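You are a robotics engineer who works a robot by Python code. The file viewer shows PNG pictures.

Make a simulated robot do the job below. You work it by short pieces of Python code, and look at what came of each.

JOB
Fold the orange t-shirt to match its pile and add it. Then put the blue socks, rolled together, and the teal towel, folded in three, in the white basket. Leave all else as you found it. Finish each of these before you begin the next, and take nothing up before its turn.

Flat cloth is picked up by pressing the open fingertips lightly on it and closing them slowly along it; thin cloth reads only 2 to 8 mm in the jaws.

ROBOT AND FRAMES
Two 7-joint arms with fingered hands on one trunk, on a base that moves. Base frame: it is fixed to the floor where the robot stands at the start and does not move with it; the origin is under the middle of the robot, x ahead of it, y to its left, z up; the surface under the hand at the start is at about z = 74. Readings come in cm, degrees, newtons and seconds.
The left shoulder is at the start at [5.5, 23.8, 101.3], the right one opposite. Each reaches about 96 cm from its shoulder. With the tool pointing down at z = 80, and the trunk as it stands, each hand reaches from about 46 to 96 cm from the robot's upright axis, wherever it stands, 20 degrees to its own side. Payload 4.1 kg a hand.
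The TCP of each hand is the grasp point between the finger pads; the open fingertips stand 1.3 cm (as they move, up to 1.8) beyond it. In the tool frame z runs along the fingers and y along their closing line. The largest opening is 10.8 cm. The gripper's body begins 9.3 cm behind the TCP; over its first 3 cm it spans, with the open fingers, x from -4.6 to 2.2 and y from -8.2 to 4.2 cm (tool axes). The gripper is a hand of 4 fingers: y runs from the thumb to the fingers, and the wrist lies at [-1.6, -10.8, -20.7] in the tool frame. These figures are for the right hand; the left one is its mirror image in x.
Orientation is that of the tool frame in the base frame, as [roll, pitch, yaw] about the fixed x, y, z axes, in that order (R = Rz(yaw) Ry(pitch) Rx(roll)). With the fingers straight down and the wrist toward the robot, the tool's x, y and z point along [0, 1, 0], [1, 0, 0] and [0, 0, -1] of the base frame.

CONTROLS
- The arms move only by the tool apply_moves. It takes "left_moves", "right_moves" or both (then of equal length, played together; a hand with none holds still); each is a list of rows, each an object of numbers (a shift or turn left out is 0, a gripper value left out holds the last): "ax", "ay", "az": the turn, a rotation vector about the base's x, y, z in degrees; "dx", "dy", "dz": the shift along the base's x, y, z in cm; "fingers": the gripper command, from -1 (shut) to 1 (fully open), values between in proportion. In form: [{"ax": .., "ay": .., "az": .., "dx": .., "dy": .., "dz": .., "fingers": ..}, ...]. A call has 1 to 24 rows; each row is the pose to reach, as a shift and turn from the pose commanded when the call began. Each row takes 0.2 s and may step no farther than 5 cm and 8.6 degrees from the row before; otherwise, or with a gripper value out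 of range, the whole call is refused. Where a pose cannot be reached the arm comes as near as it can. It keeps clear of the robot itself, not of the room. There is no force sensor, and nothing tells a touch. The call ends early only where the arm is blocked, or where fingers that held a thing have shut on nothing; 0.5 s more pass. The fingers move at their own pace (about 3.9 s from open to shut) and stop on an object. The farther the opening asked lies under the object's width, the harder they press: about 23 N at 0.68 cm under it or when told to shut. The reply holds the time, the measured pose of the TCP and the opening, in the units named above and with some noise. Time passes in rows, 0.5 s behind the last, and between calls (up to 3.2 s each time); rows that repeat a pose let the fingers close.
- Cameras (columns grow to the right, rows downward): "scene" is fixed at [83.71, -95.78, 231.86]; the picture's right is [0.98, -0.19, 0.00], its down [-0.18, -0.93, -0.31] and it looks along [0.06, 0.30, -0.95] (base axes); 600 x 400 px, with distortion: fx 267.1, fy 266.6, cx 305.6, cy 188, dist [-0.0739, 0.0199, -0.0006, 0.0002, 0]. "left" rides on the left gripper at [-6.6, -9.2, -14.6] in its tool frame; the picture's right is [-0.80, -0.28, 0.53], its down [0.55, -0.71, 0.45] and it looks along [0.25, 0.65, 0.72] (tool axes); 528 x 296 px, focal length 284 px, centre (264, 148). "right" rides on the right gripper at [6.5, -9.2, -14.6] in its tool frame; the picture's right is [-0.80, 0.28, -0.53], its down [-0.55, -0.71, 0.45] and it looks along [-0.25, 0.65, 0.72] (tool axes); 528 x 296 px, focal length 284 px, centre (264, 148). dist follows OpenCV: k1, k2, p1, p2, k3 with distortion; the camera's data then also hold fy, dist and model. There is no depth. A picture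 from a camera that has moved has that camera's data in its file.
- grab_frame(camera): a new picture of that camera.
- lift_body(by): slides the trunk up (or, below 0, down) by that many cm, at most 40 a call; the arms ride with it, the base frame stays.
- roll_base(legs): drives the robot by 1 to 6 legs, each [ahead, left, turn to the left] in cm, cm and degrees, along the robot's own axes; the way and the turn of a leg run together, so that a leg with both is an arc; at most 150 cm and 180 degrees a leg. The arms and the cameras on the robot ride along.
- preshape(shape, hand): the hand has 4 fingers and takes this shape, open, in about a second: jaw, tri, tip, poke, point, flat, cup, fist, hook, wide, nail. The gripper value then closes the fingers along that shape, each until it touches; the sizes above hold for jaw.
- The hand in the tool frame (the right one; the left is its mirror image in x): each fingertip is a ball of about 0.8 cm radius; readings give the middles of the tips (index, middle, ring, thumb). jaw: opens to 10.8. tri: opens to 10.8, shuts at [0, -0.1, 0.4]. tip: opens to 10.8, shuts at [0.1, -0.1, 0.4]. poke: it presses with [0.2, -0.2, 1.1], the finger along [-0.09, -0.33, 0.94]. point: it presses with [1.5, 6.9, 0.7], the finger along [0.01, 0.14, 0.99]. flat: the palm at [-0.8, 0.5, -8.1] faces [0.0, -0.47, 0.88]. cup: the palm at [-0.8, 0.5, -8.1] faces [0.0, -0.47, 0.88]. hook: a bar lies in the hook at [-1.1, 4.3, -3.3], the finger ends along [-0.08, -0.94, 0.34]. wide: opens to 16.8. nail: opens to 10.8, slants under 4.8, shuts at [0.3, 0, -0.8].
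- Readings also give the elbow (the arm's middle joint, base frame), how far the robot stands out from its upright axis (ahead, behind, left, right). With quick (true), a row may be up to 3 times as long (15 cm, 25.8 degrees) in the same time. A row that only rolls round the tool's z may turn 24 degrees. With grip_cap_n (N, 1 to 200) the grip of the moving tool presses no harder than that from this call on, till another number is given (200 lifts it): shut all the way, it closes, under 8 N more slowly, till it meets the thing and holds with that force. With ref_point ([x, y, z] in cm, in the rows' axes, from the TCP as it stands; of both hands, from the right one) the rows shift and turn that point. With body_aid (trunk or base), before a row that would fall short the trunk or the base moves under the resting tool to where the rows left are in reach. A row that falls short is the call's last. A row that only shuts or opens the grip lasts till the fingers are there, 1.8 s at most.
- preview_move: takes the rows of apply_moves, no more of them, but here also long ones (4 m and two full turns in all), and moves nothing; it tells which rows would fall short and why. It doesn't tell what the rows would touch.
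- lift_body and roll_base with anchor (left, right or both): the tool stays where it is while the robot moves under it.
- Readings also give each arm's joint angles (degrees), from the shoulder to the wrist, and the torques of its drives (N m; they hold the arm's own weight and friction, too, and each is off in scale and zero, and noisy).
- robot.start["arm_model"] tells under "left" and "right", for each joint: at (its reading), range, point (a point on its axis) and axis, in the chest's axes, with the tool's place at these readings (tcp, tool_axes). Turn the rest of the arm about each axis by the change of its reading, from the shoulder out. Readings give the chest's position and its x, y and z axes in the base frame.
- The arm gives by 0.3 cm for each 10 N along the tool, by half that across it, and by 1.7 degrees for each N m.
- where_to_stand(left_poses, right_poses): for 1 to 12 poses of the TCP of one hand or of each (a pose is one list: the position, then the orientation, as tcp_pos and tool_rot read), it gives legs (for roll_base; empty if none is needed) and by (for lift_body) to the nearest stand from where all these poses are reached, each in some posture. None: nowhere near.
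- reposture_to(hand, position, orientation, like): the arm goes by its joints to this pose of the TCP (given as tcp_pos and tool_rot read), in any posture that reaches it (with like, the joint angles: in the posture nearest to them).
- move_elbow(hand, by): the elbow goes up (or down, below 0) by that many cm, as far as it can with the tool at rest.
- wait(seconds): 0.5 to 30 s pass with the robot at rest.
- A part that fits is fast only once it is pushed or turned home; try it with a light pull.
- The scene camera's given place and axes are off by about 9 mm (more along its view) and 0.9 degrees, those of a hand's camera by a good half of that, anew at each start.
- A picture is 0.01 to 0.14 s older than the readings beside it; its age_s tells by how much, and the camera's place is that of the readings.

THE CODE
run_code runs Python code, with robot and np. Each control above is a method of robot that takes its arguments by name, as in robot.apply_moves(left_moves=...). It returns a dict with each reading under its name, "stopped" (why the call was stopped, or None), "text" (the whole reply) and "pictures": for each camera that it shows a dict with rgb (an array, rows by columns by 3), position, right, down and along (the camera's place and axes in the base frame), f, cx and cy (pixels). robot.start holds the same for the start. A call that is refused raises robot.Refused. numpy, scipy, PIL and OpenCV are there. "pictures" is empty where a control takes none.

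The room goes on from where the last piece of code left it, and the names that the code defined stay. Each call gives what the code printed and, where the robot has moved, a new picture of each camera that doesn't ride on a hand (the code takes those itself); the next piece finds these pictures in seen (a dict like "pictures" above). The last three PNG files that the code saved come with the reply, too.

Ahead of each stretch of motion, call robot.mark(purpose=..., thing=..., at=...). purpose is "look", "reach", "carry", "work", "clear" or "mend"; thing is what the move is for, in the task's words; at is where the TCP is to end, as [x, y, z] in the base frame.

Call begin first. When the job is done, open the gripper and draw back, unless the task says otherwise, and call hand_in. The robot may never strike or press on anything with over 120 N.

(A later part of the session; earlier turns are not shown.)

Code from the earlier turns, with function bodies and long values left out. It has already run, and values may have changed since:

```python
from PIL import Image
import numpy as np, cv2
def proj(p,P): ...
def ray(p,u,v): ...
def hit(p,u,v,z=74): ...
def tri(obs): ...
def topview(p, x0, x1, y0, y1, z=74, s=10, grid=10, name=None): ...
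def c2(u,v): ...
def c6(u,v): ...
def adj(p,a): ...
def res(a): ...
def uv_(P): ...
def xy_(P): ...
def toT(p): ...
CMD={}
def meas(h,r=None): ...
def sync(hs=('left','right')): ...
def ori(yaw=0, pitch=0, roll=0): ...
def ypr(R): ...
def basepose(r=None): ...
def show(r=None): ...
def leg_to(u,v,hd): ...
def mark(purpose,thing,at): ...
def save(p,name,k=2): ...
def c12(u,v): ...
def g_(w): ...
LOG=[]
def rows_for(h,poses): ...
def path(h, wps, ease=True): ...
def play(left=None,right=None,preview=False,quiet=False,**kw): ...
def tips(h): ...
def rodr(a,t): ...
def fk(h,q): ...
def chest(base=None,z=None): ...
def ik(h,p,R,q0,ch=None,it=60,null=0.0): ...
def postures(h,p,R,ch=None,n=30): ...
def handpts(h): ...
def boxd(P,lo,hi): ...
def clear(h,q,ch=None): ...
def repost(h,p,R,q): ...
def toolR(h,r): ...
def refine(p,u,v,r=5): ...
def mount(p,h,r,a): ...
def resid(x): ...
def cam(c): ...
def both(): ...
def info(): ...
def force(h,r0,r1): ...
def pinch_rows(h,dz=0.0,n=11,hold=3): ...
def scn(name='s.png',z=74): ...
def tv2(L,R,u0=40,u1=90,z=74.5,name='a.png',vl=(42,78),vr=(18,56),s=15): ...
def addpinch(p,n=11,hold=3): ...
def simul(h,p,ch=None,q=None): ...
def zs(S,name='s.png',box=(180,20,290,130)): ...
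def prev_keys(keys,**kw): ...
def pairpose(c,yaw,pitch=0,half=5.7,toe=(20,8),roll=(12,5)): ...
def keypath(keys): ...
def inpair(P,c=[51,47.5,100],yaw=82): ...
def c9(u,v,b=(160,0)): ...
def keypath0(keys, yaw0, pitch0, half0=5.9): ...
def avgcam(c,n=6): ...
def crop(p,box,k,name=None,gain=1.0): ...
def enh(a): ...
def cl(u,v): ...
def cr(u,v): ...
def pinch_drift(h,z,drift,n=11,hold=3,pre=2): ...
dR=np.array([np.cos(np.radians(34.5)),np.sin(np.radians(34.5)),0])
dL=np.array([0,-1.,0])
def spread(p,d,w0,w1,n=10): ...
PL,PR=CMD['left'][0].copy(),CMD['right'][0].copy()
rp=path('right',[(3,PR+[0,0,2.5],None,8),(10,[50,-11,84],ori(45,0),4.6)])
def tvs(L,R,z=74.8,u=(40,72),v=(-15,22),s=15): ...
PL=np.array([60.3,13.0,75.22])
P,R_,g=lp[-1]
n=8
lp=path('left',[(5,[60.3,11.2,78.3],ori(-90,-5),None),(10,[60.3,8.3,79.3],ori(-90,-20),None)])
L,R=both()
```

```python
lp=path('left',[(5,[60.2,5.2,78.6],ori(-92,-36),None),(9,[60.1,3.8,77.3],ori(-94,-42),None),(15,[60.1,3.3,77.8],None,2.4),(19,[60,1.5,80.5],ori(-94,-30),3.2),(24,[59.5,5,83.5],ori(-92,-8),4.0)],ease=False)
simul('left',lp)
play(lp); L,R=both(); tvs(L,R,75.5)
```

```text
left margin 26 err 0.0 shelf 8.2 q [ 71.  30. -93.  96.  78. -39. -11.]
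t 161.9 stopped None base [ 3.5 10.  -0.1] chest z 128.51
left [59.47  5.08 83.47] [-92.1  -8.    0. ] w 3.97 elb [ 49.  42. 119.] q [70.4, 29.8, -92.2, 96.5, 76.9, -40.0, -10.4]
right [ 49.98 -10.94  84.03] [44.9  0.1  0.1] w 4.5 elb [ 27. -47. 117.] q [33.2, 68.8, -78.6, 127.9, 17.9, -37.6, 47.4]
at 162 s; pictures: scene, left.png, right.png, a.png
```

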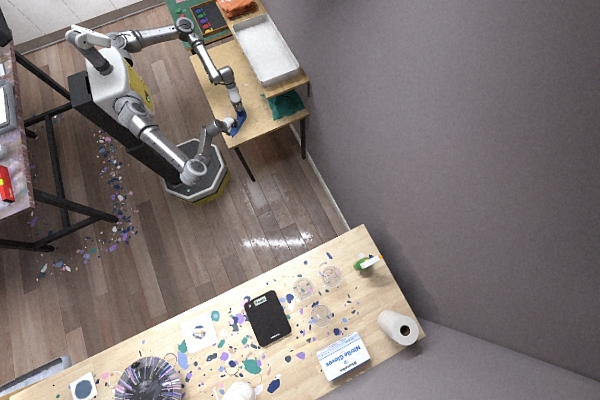

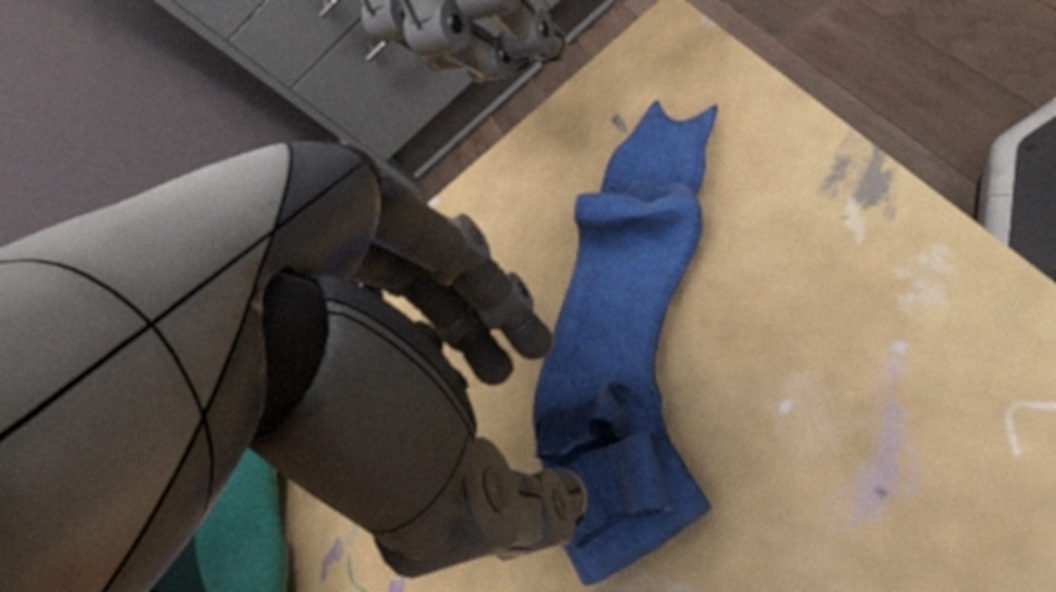

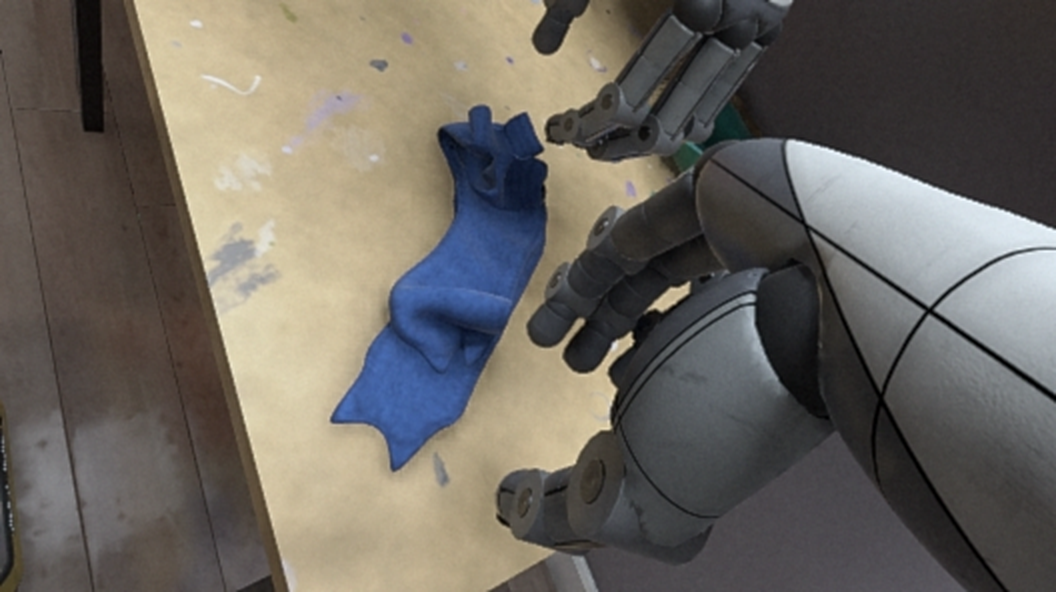

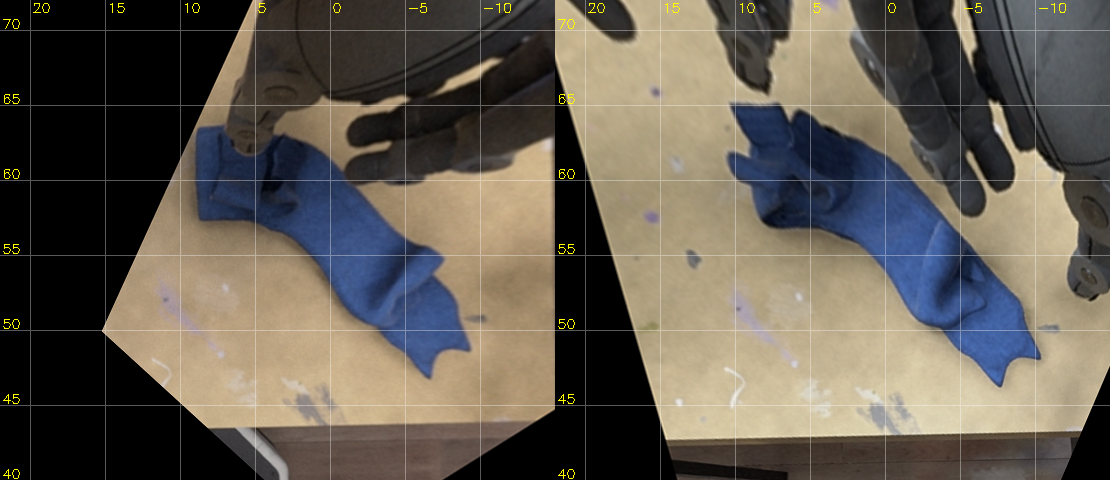

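```python
for nm,a,b in [('apex near',(710,510),(440,133)),('tail',(660,510),(480,108)),('wad',(606,385),(490,190)),('ridgeR',(577,198),(505,315))]:
    X,e=tri([(L,*c2(*a)),(R,*c2(*b))]); print(nm,X.round(1),e)
L,R=avgcam('left'),avgcam('right')
Image.fromarray(np.hstack([enh(crop(L,(255,176,375,296),5,gain=1.5)),enh(crop(R,(205,40,285,120),7,gain=1.5))[:, :][np.r_[0:560,[559]*40]]])).save('a.png')
print(hit(L,*c2(585,585),75).round(1),hit(L,*c2(710,510),75).round(1),hit(R,*c2(520,208),74.8).round(1))
```

```text
apex near [57.7  8.6 74.7] [0.13 0.13]
tail [58.8  8.1 77.6] [0.21 0.21]
wad [58.1  2.8 76.7] [0.13 0.13]
ridgeR [54.6 -5.4 78. ] [0.03 0.03]
[63.7  8.8 75. ] [57.5  8.7 75. ] [61.5  2.8 74.8]
at 162 s; pictures: a.png
```

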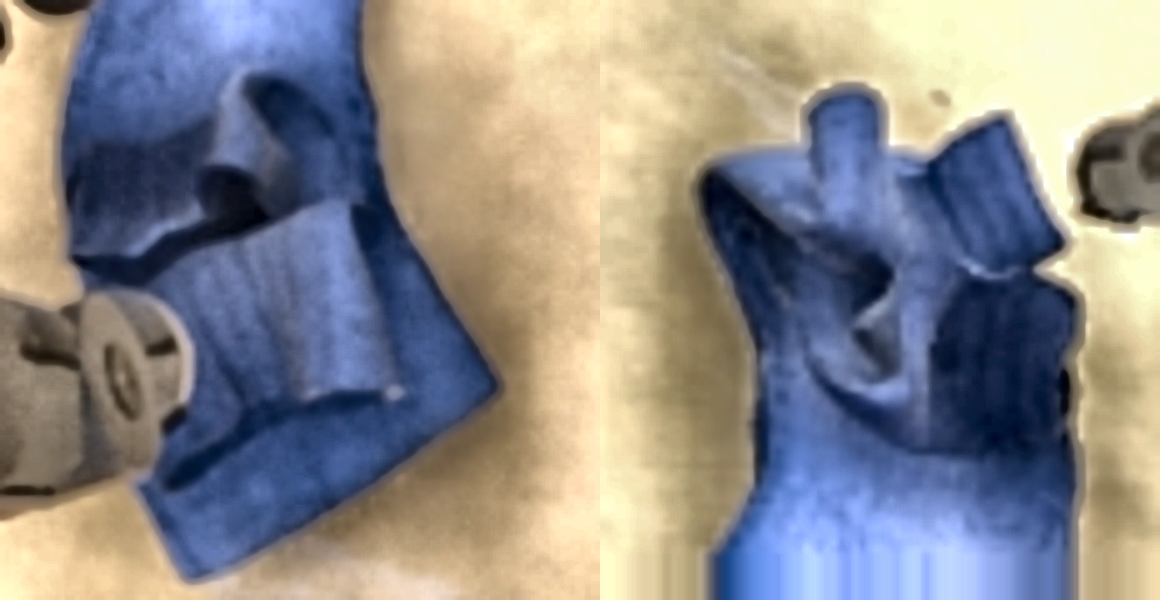

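```python
def camfrom(h,r):
    P,R_=meas(h,r); P0,R0_=meas(h); c=L if h=='left' else R; D=(R_*R0_.inv()); q=dict(c)
    for k in ['right','down','along']: q[k]=D.apply(c[k])
    q['position']=P+D.apply(c['position']-P0); return q
for t,pts in [(64.8,dict(IP=((890,190),(522,512)),MCP=((922,85),(593,487)),DIP=((633,157),(560,280)),PIP=((605,95),(603,226)))),(71.8,dict(IP=((790,186),(540,420)),MCP=((850,107),(590,432)),DIP=((668,184),(545,317)),PIP=((628,120),(595,255))))]:
    r=[r for r in LOG if abs(r['t']-t)<0.05][0]; cl_,cr_=camfrom('left',r),camfrom('right',r); P,R_=meas('right',r)
    for k,(a,b) in pts.items():
        X,e=tri([(cl_,*c2(*a)),(cr_,*c2(*b))]); print(t,r['right_gripper_width'],k,R_.inv().apply(X-P).round(2),e)
```

```text
64.8 5.19 IP [ 0.54 -4.   -1.77] [0.06 0.06]
64.8 5.19 MCP [ 0.93 -4.32 -5.33] [0.07 0.07]
64.8 5.19 DIP [ 1.31  4.53 -0.79] [0.07 0.07]
64.8 5.19 PIP [ 1.67  4.83 -3.64] [0.07 0.07]
71.8 1.25 IP [ 0.9  -1.54 -1.87] [0.04 0.04]
71.8 1.25 MCP [ 1.18 -3.11 -5.15] [0.08 0.08]
71.8 1.25 DIP [ 1.35  2.69 -0.74] [0.05 0.05]
71.8 1.25 PIP [ 1.45  3.88 -3.23] [0.05 0.05]
at 162 s; pictures: none, as the robot has not moved
```

```python
def mid2tcp(m,R_): return np.array(m,float)-R_.apply([0,0,0.3])
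mark('work','blue socks',[59.3,1,77])
A_=ori(-90,17); B_=ori(-90,45)
lp=path('left',[(5,mid2tcp([60,7.6,80],A_),A_,5.5),(10,mid2tcp([60,6.65,76.0],A_),A_,5.5)])
rp=path('right',[(10,[44,-23,85],ori(42,0),4.6)])
save_=[x for x in CMD['left']]; CMD['left']=list(lp[-1])
lp2=path('left',[(10,mid2tcp([60,5.9,76.05],B_),B_,1.5)],ease=False); lp2+=[lp2[-1]]*3
CMD['left']=save_
q=simul('left',lp+lp2); simul('right',rp)
for yw in (-95,-105): simul('left',path('left',[(20,[59.3,1,77],ori(yw,-58),1.5)]))
r=play(lp+lp2,rp,preview=True)
if 'every row' in r['text']:
    play(lp+lp2,rp); info(); L,R=both()
```

```text
left margin 34 err 0.0 shelf 8.5 q [  34.   21.  -44.   62.  130.  -56. -102.]
right margin 14 err 0.0 shelf 22.1 q [ 19.  87. -73. 129.  11. -21.  50.]
left margin 6 err 0.0 shelf 8.6 q [  74.  -17. -108.   37.   86.  -77.  -20.]
left margin 10 err 0.0 shelf 8.6 q [  76.  -13. -110.   48.   83.  -74.  -21.]
every row is in reach
left fingertips at the last pose, as now bent (base frame): [[56.2, 18.6, 77.9], [58.1, 19.0, 77.9], [59.8, 19.8, 78.2], [56.3, 22.7, 74.0]]
right fingertips at the last pose, as now bent (base frame): [[49.4, -8.2, 84.6], [50.9, -9.2, 84.5], [52.4, -10.2, 85.0], [46.9, -14.0, 84.7]]
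t 167.7 stopped None base [ 3.5 10.  -0.1] chest z 128.59
left [59.98  6.19 76.24] [-90.1  45.   -0.1] w 1.12 elb [ 35.  43. 100.] q [33.6, 21.5, -44.0, 62.6, 129.4, -55.8, -101.2]
right [ 43.98 -22.93  85.03] [42.1  0.1  0.2] w 4.52 elb [ 17. -52. 125.] q [17.7, 86.9, -71.9, 129.4, 10.7, -20.6, 49.8]
left tips [[-0.87, 1.35, 0.39], [1.01, 1.45, 0.39], [2.7, 0.88, 0.02], [0.03, -1.23, 0.29]] tipz [76.92 76.99 76.84 75.17] err [-0.02  0.08 -0.02] tq [22.96, 4.31, 7.12, 7.22, 1.12, -0.13, 0.11]
right tips [[0.8, 3.11, 0.43], [-1.06, 3.06, 0.46], [-2.83, 3.05, -0.05], [-0.28, -2.99, 0.29]] tipz [84.61 84.57 85.08 84.73] err [-0.02  0.07  0.03] tq [8.52, 16.03, 8.24, 3.9, -0.52, 0.33, -0.3]
at 168 s; pictures: scene, left.png, right.png
```

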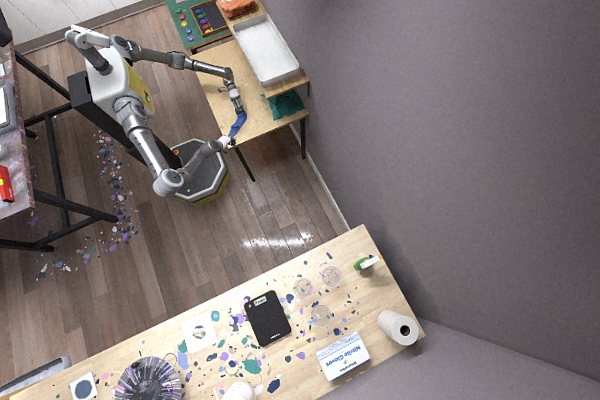

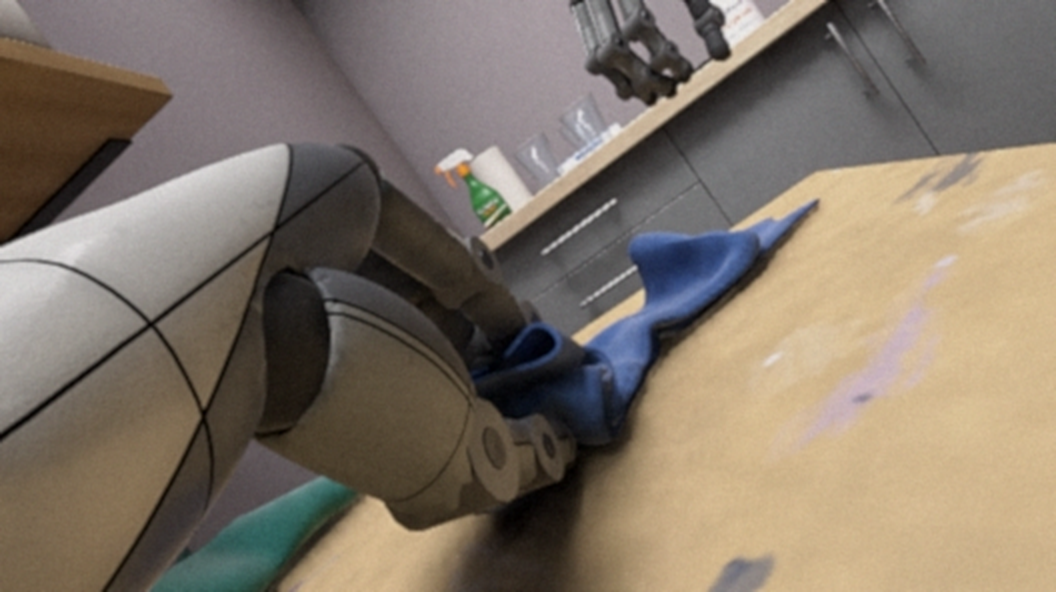

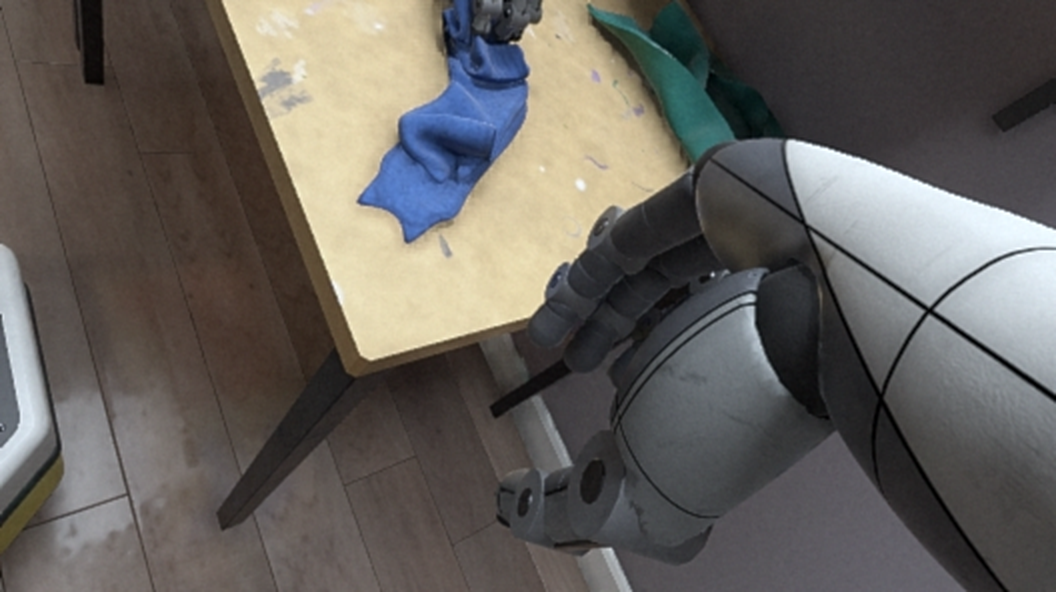

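```python
L,R,S=avgcam('left'),avgcam('right'),avgcam('scene')
Image.fromarray(np.hstack([enh(crop(L,(220,100,400,240),5,gain=1.3)),enh(crop(R,(175,0,275,100),7,gain=1.3))])).save('a.png')
for uv in [(470,80),(527,80),(450,85),(403,120)]: print(hit(R,*c2(*uv),74.8).round(1),hit(R,*c2(*uv),76).round(1))
```

```text
[58.2  1.9 74.8] [57.   0.6 76. ]
[64.1  2.5 74.8] [62.5  1.2 76. ]
[56.2  1.2 74.8] [55. -0. 76.]
[51.2 -2.1 74.8] [50.3 -3.2 76. ]
at 168 s; pictures: a.png
```

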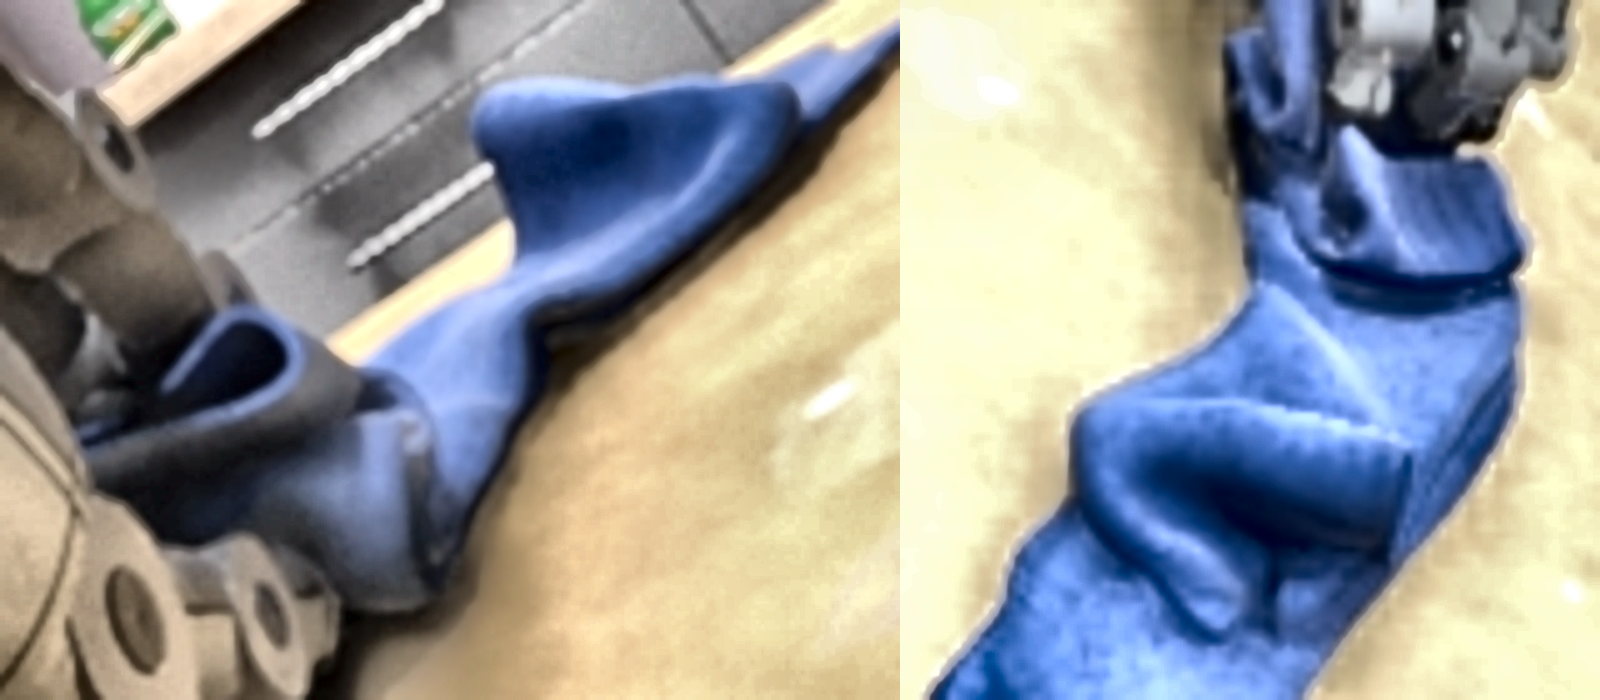

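```python
W=[(3,[60,5.9,76.05],-90,45,0),(9,[59.9,4.9,78.3],-95,22,0),(16,[59.2,2.0,79.0],-106,-18,0),(24,[58.0,-1.2,77.4],-118,-52,0)]
lp=path('left',[(k,mid2tcp(m,ori(y,p)),ori(y,p),w) for k,m,y,p,w in W])
simul('left',lp); r=play(lp,preview=True)
if 'every row' in r['text']:
    play(lp,grip_cap_n=8); info(); L,R=both()
    Image.fromarray(np.hstack([enh(crop(L,(220,116,400,296),4,gain=1.3)),enh(crop(R,(165,0,285,120),6,gain=1.3))])).save('a.png')
```

```text
left margin 14 err 0.0 shelf 7.6 q [  80.   -9. -111.   62.   82.  -67.  -24.]
every row is in reach
left fingertips at the last pose, as now bent (base frame): [[55.5, 12.9, 76.3], [57.2, 12.3, 76.1], [58.9, 12.0, 76.8], [56.6, 14.1, 78.3]]
t 173.0 stopped None base [ 3.5 10.  -0.1] chest z 128.59
left [57.96 -1.4  77.59] [-117.8  -51.8    0.2] w 0.97 elb [ 45.  18. 116.] q [75.4, -7.3, -105.2, 63.2, 74.5, -72.1, -24.2]
right [ 43.98 -22.92  85.03] [42.1  0.1  0.2] w 4.52 elb [ 17. -52. 125.] q [17.8, 86.8, -71.9, 129.6, 10.7, -21.0, 49.8]
left tips [[-0.77, 1.21, 0.41], [1.0, 1.32, 0.41], [2.7, 0.88, 0.02], [-0.09, -0.76, 0.2]] tipz [76.38 76.3  76.89 78.06] err [0.07 0.01 0.01] tq [25.28, 2.86, 8.09, -0.86, -1.12, -0.1, 0.05]
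right tips [[0.8, 3.11, 0.43], [-1.06, 3.06, 0.46], [-2.83, 3.05, -0.05], [-0.28, -2.99, 0.29]] tipz [84.61 84.57 85.08 84.73] err [-0.02  0.08  0.03] tq [9.01, 16.44, 8.5, 3.91, -0.55, 0.39, -0.3]
at 173 s; pictures: scene, left.png, right.png, a.png
```

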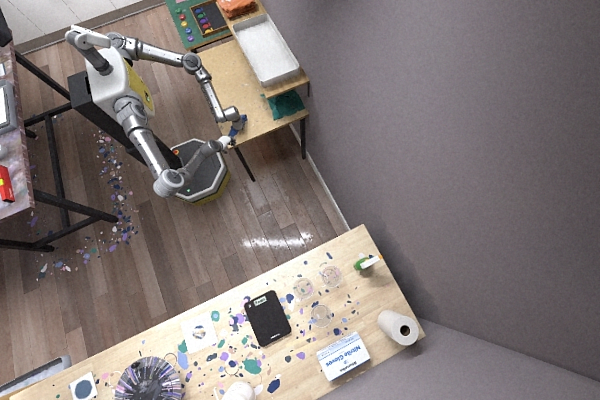

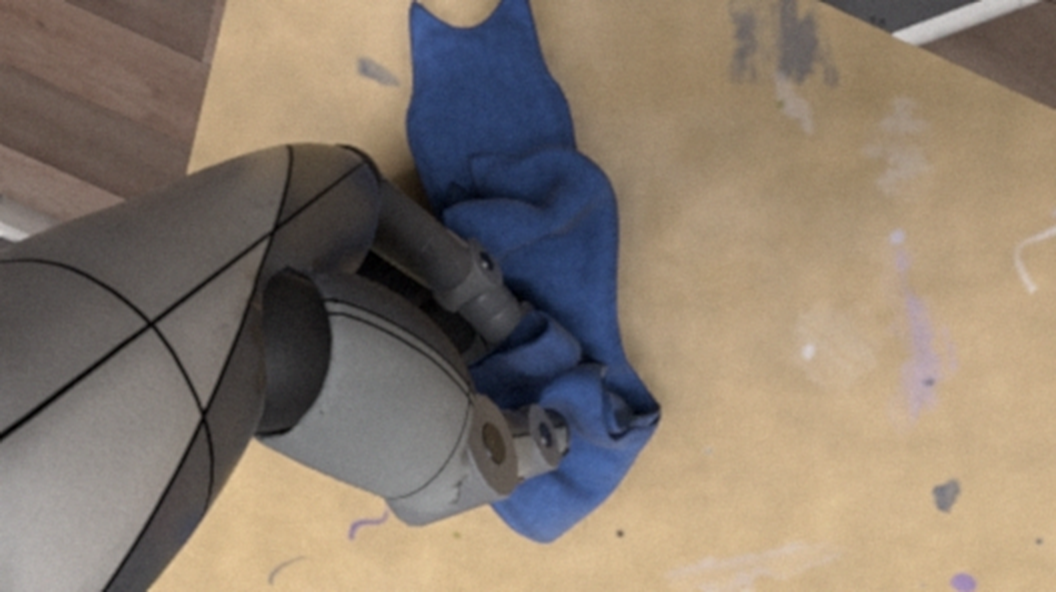

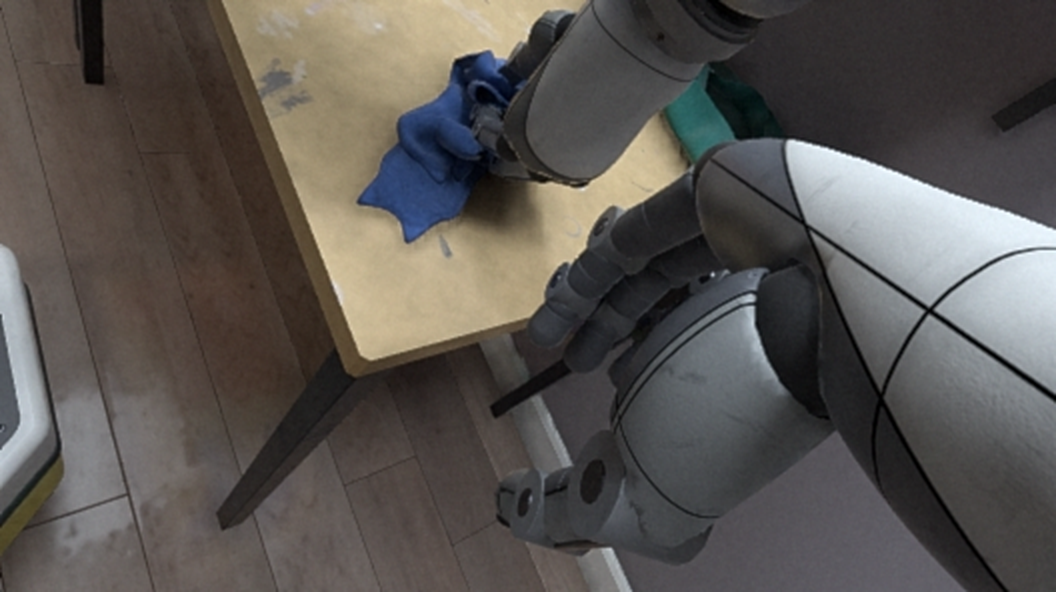

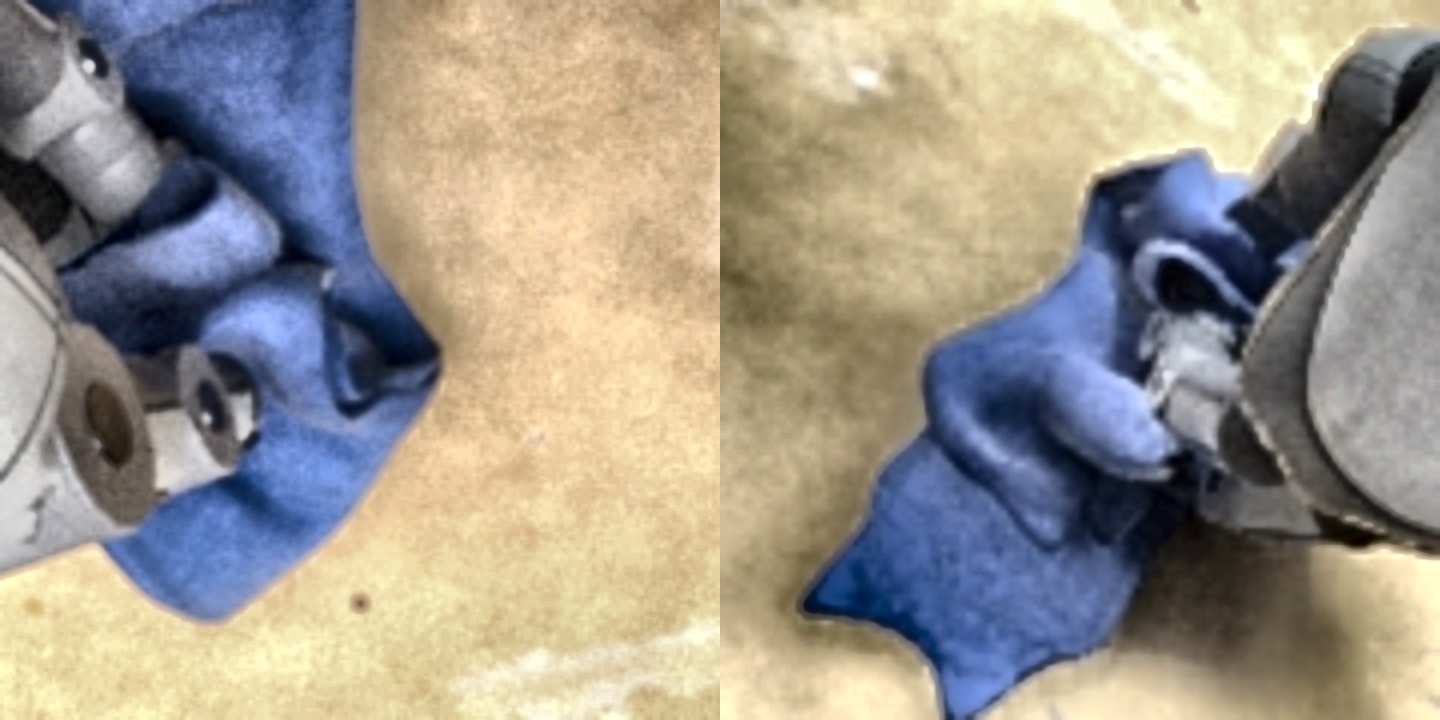

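```python
mark('clear','blue socks',[52,22,85])
P,R_,g=CMD['left']; zt=R_.apply([0,0,1])
lp=path('left',[(5,P+[0,0,0.5]-0.3*zt,None,2.6),(9,P-3.5*zt+[0,0,1.5],ori(-116,-46),3.5),(15,[55,4,86],ori(-100,-20),4.5),(22,[51,19,85],ori(-82,0),4.5)])
simul('left',lp); r=play(lp,preview=True)
if 'every row' in r['text']:
    play(lp,grip_cap_n=200); L,R=both(); tvs(L,R,76)
```

```text
left margin 16 err 0.0 shelf 12.9 q [ 51.  56. -84. 123.  57. -36.  -0.]
every row is in reach
left fingertips at the last pose, as now bent (base frame): [[44.3, 29.8, 84.6], [46.0, 30.4, 84.6], [47.5, 31.4, 85.0], [44.2, 31.9, 84.8]]
t 177.9 stopped None base [ 3.5 10.  -0.1] chest z 128.51
left [51.01 19.09 85.04] [-81.9  -0.   -0.1] w 4.48 elb [ 35.  60. 113.] q [43.4, 53.8, -73.4, 123.3, 58.4, -44.1, -4.8]
right [ 43.99 -22.92  85.02] [42.1  0.1  0.2] w 4.52 elb [ 17. -52. 125.] q [17.9, 87.0, -71.9, 129.4, 10.9, -20.5, 49.8]
at 178 s; pictures: scene, left.png, right.png, a.png
```

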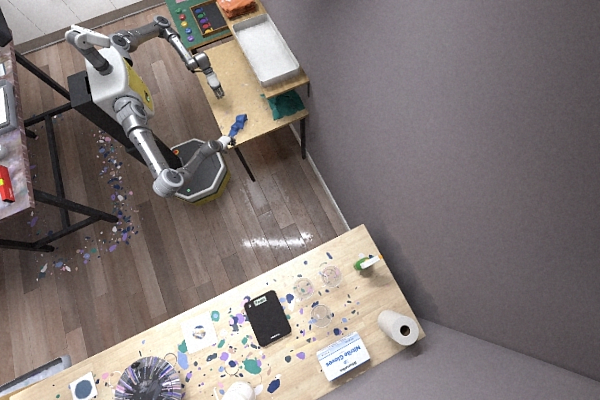

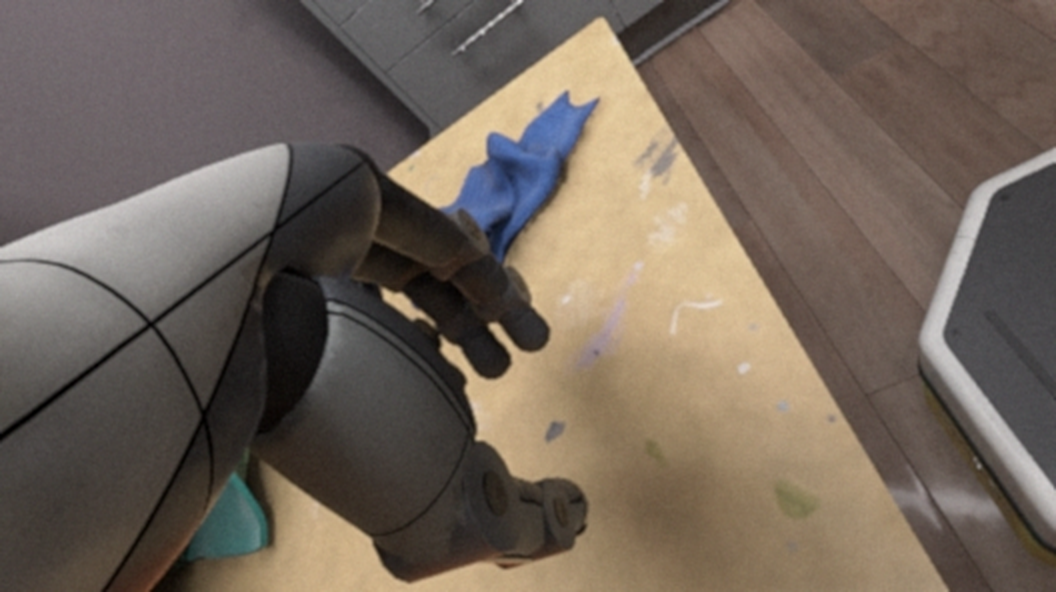

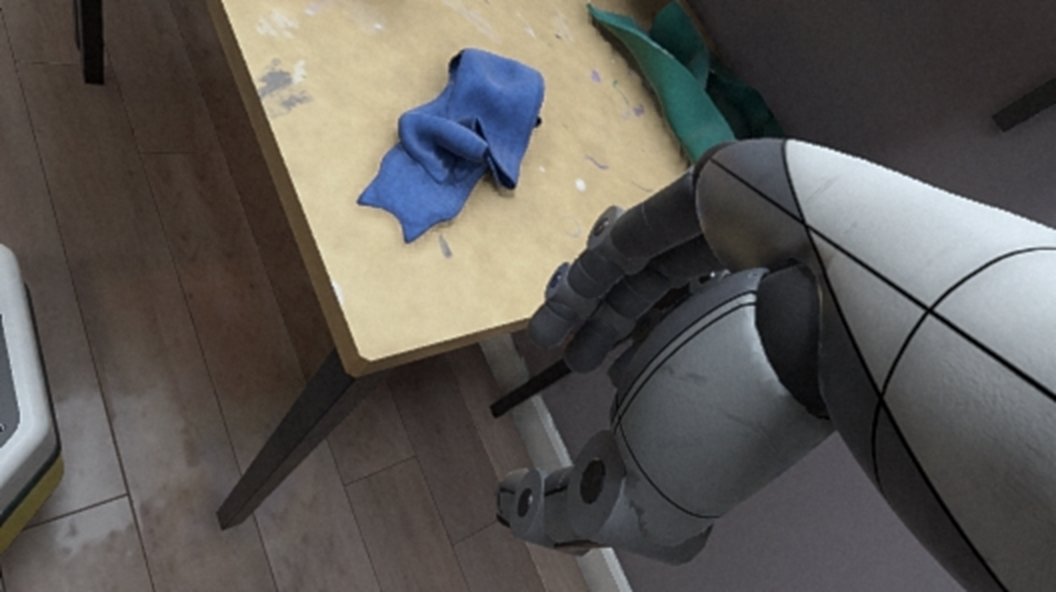

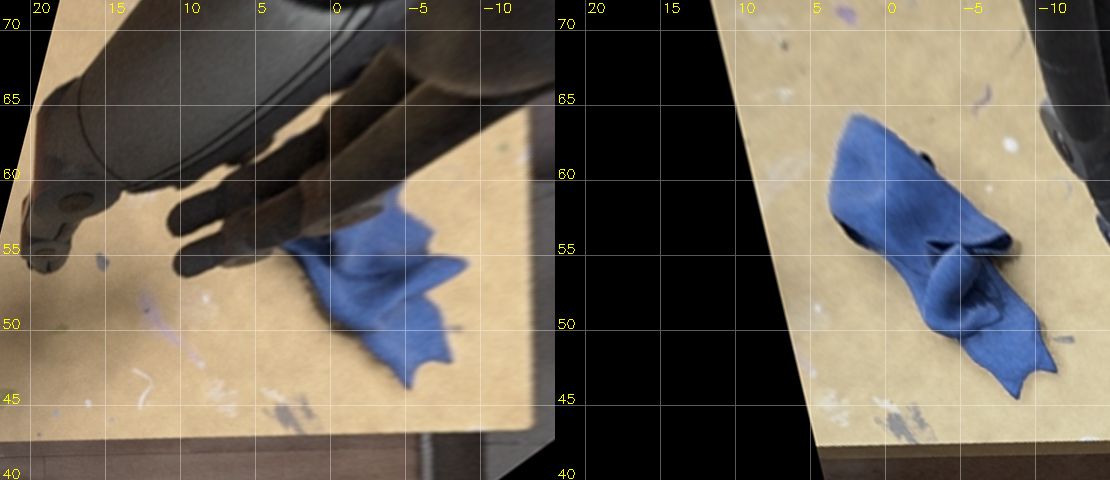

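```python
mark('mend','blue socks',[57,-3,77])
lp=path('left',[(9,[60,13,83],ori(-88,0),4.5)]); rp=path('right',[(9,[56,-13,82],ori(62,5),4.6)])
simul('left',lp);simul('right',rp)
r=play(lp,rp,preview=True)
if 'every row' in r['text']:
    play(lp,rp); L,R=avgcam('left'),avgcam('right'); save(L,'left.png'); save(R,'right.png'); tvs(L,R,76,u=(42,68),v=(-13,9),s=24)
```

```text
left margin 22 err 0.0 shelf 8.8 q [ 54.  40. -75. 101.  77. -43. -23.]
right margin 15 err 0.0 shelf 17.2 q [ 53.  68. -99. 112.  37. -10.  25.]
every row is in reach
left fingertips at the last pose, as now bent (base frame): [[54.8, 24.5, 82.6], [56.6, 25.0, 82.6], [58.4, 25.6, 82.9], [54.2, 30.7, 82.7]]
right fingertips at the last pose, as now bent (base frame): [[57.4, 4.7, 81.9], [59.2, 4.3, 81.8], [60.9, 3.8, 82.3], [57.0, -1.6, 81.4]]
t 180.2 stopped None base [ 3.5 10.  -0.1] chest z 128.51
left [60.06 13.05 82.96] [-87.8  -0.   -0.1] w 4.48 elb [ 42.  52. 113.] q [53.7, 40.6, -75.0, 101.8, 76.0, -43.7, -22.4]
right [ 56.   -12.94  82.01] [62.   4.9  0.1] w 4.52 elb [ 33. -45. 122.] q [52.6, 68.9, -98.0, 112.9, 36.9, -9.7, 25.2]
at 180 s; pictures: scene, left.png, right.png, a.png
```

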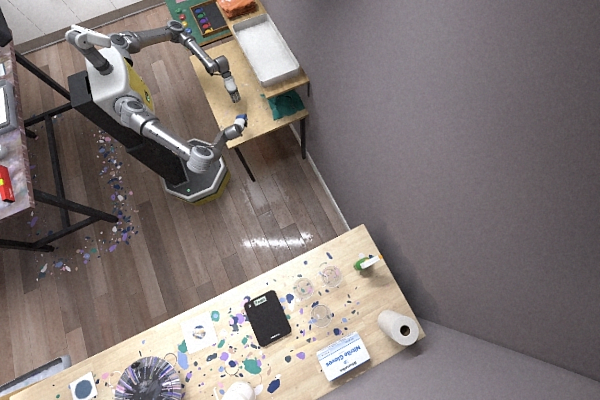

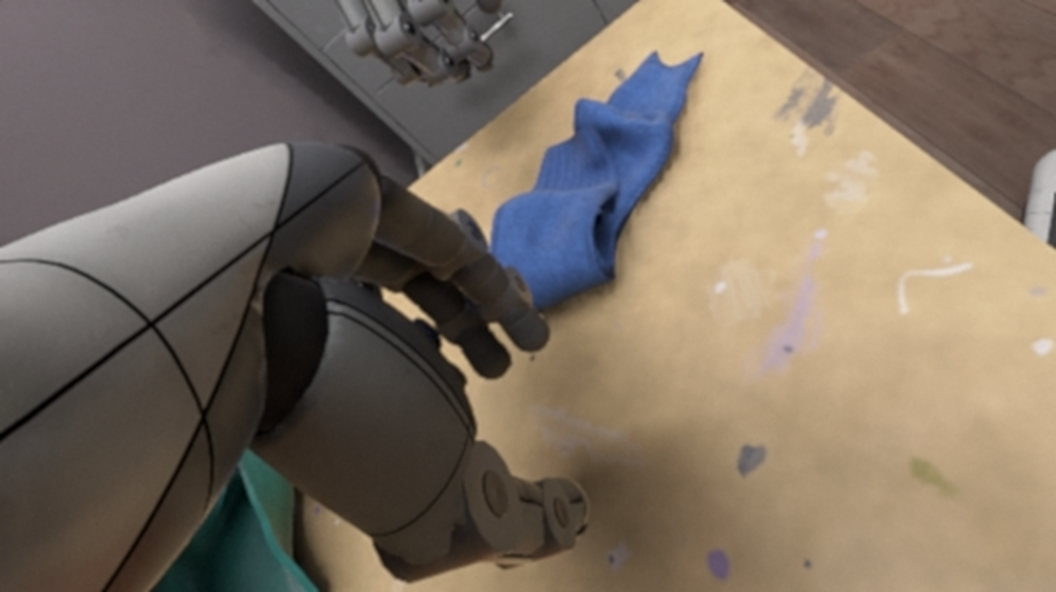

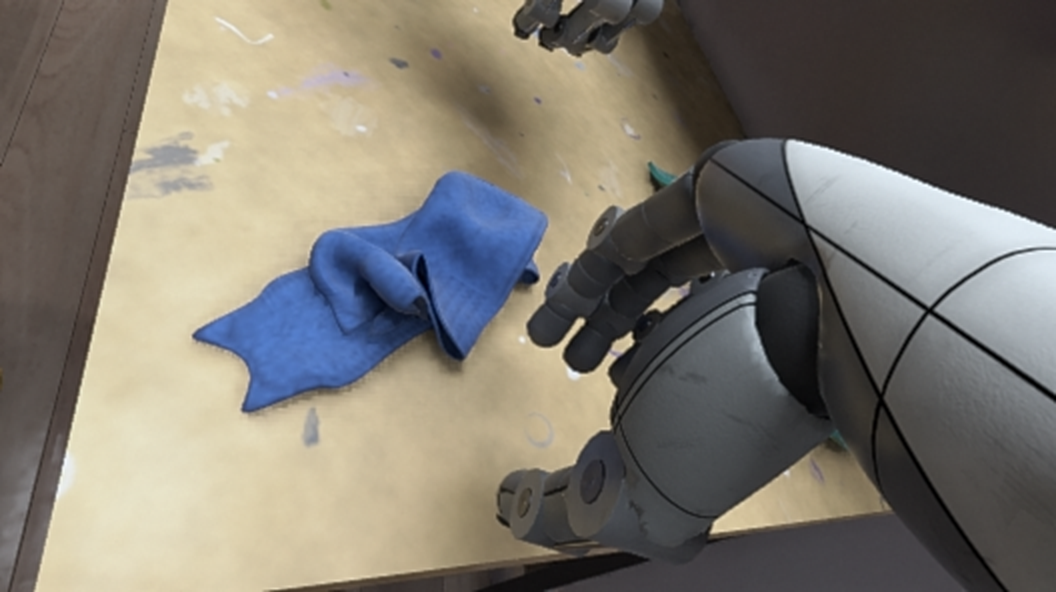

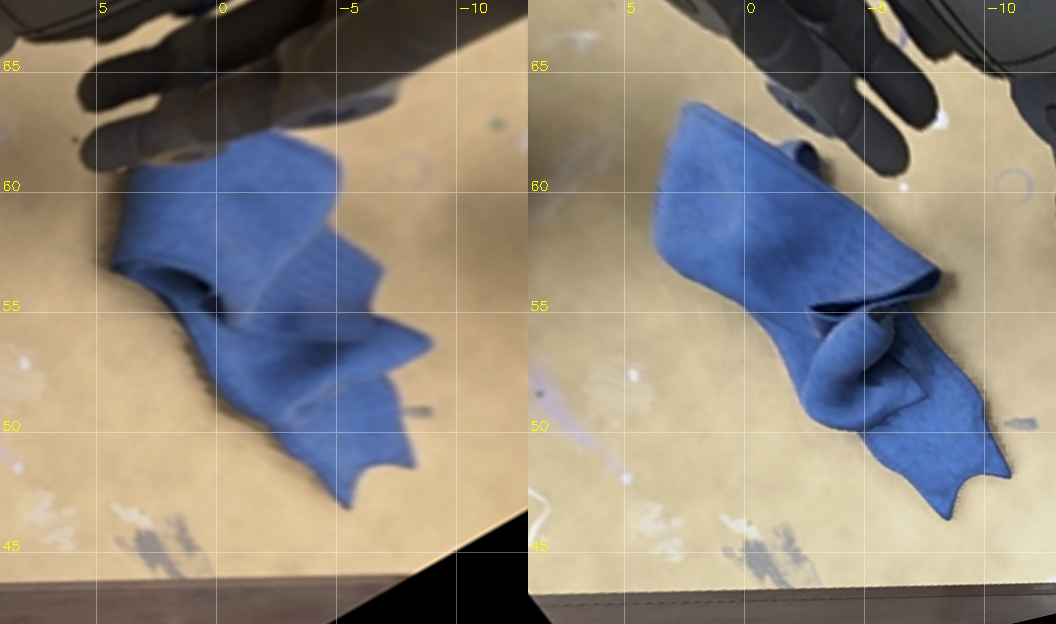

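```python
O=np.array([47.0,-9.3,0]); dS=dR; wS=np.array([-dR[1],dR[0],0])
def sw(X): X=np.array(X); return np.round([(X-O)@dS,(X-O)@wS,X[2]],1)
for nm,a,b in [('toeR',(655,52),(243,411)),('toeL',(703,53),(193,336)),('ridge top',(580,100),(420,305)),('cuff far',(548,148),(462,358)),('loop near',(615,187),(450,173)),('loop far',(497,212),(547,217)),('ridge left',(672,128),(312,255))]:
    X,e=tri([(L,*c2(*a)),(R,*c2(*b))]); print(nm,X.round(1),sw(X),e)
for nm,uv in [('cuff near',(420,253)),('cuff mid',(437,320)),('Btip',(345,333)),('Bleft',(312,275))]:
    print(nm,[sw(hit(R,*c2(*uv),z)).tolist() for z in (74.7,76,77)])
Image.fromarray(np.hstack([enh(crop(L,(235,15,365,165),5,gain=1.3)),enh(crop(R,(135,70,285,220),5,gain=1.3))])).save('a.png')
```

```text
toeR [ 48.3 -10.4  74.4] [ 0.4 -1.7 74.4] [0.09 0.09]
toeL [46.4 -7.6 74.3] [ 0.5  1.8 74.3] [0.1 0.1]
ridge top [53.8 -6.8 77.6] [ 7.1 -1.8 77.6] [0.27 0.27]
cuff far [57.  -7.8 75.4] [ 9.1 -4.4 75.4] [0.11 0.11]
loop near [55.1  0.9 78.1] [12.5  3.8 78.1] [0.85 0.85]
loop far [60.4 -1.3 79.1] [15.6 -1.  79.1] [0.3 0.3]
ridge left [50.4 -3.2 74.8] [ 6.2  3.1 74.8] [0.09 0.09]
cuff near [[11.6, 1.4, 74.7], [10.4, 0.8, 76.0], [9.5, 0.4, 77.0]]
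cuff mid [[9.9, -2.2, 74.7], [8.9, -2.5, 76.0], [8.0, -2.7, 77.0]]
Btip [[5.5, -0.8, 74.7], [4.7, -1.2, 76.0], [4.1, -1.5, 77.0]]
Bleft [[5.8, 2.2, 74.7], [5.0, 1.6, 76.0], [4.4, 1.2, 77.0]]
at 180 s; pictures: a.png
```

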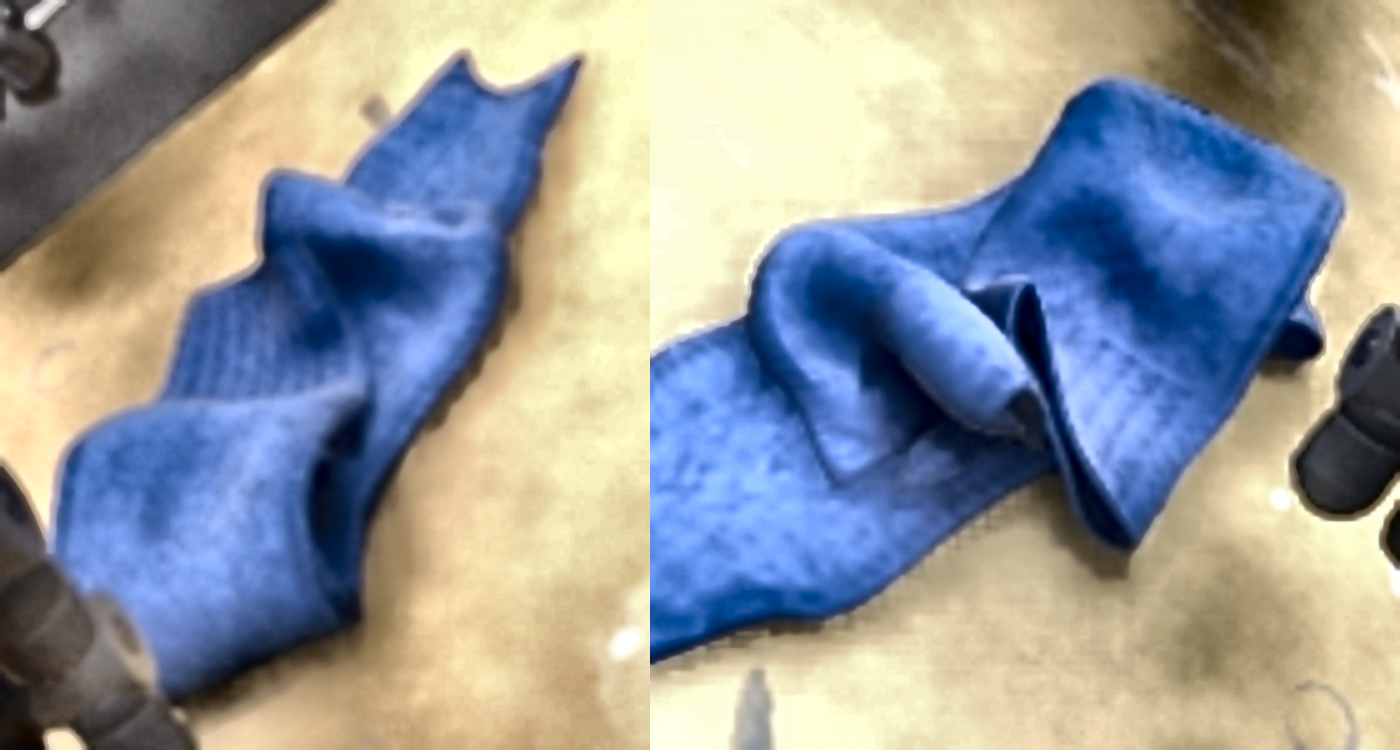

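```python
mark('mend','blue socks',[50,-6.6,75.3])
def fromsw(s,w,z): return O+s*dS+w*wS+np.array([0,0,z])
P0=fromsw(4.7,0.6,75.25); oR=ori(34.5,1)
rp=path('right',[(6,fromsw(4.2,0.6,79.8),oR,3.9),(11,P0,oR,3.9)])
lp=path('left',[(11,[58,20,86],ori(-85,0),4.5)])
P,R_,g=rp[-1]; n=10
rp+=[(P-dS*0.8*i/n,R_,g+(-1-g)*i/n) for i in range(1,n+1)]; rp+=[rp[-1]]*3
simul('right',rp)
play(lp,rp); info(); L,R=both()
```

```text
right margin 21 err 0.0 shelf 17.7 q [ 21.  52. -72. 116.   4. -45.  54.]
t 187.4 stopped None base [ 3.5 10.  -0.1] chest z 128.69
left [57.99 20.04 86.04] [-85.1  -0.    0.2] w 4.48 elb [ 39.  58. 116.] q [51.7, 52.1, -73.6, 111.8, 76.7, -42.7, -20.7]
right [49.79 -6.4  75.54] [34.6  1.3  0.3] w 0.0 elb [ 24. -42. 106.] q [21.3, 52.8, -73.1, 116.0, 3.2, -43.7, 55.4]
left tips [[-0.88, 2.94, 0.47], [0.99, 2.99, 0.4], [2.8, 2.99, 0.0], [0.29, -3.04, 0.29]] tipz [85.57 85.64 86.05 85.75] err [-0.01  0.04  0.04] tq [23.65, 10.01, 11.27, 2.98, -0.7, 0.69, 0.05]
right tips [[1.01, 0.64, 0.61], [-1.02, -0.15, 0.21], [-2.68, 0.12, -0.04], [0.22, 0.1, 0.27]] tipz [74.95 75.32 75.57 75.27] err [-0.08  0.2   0.29] tq [10.15, 9.56, 6.76, 3.39, -0.32, -0.2, -0.47]
at 187 s; pictures: scene, left.png, right.png
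```

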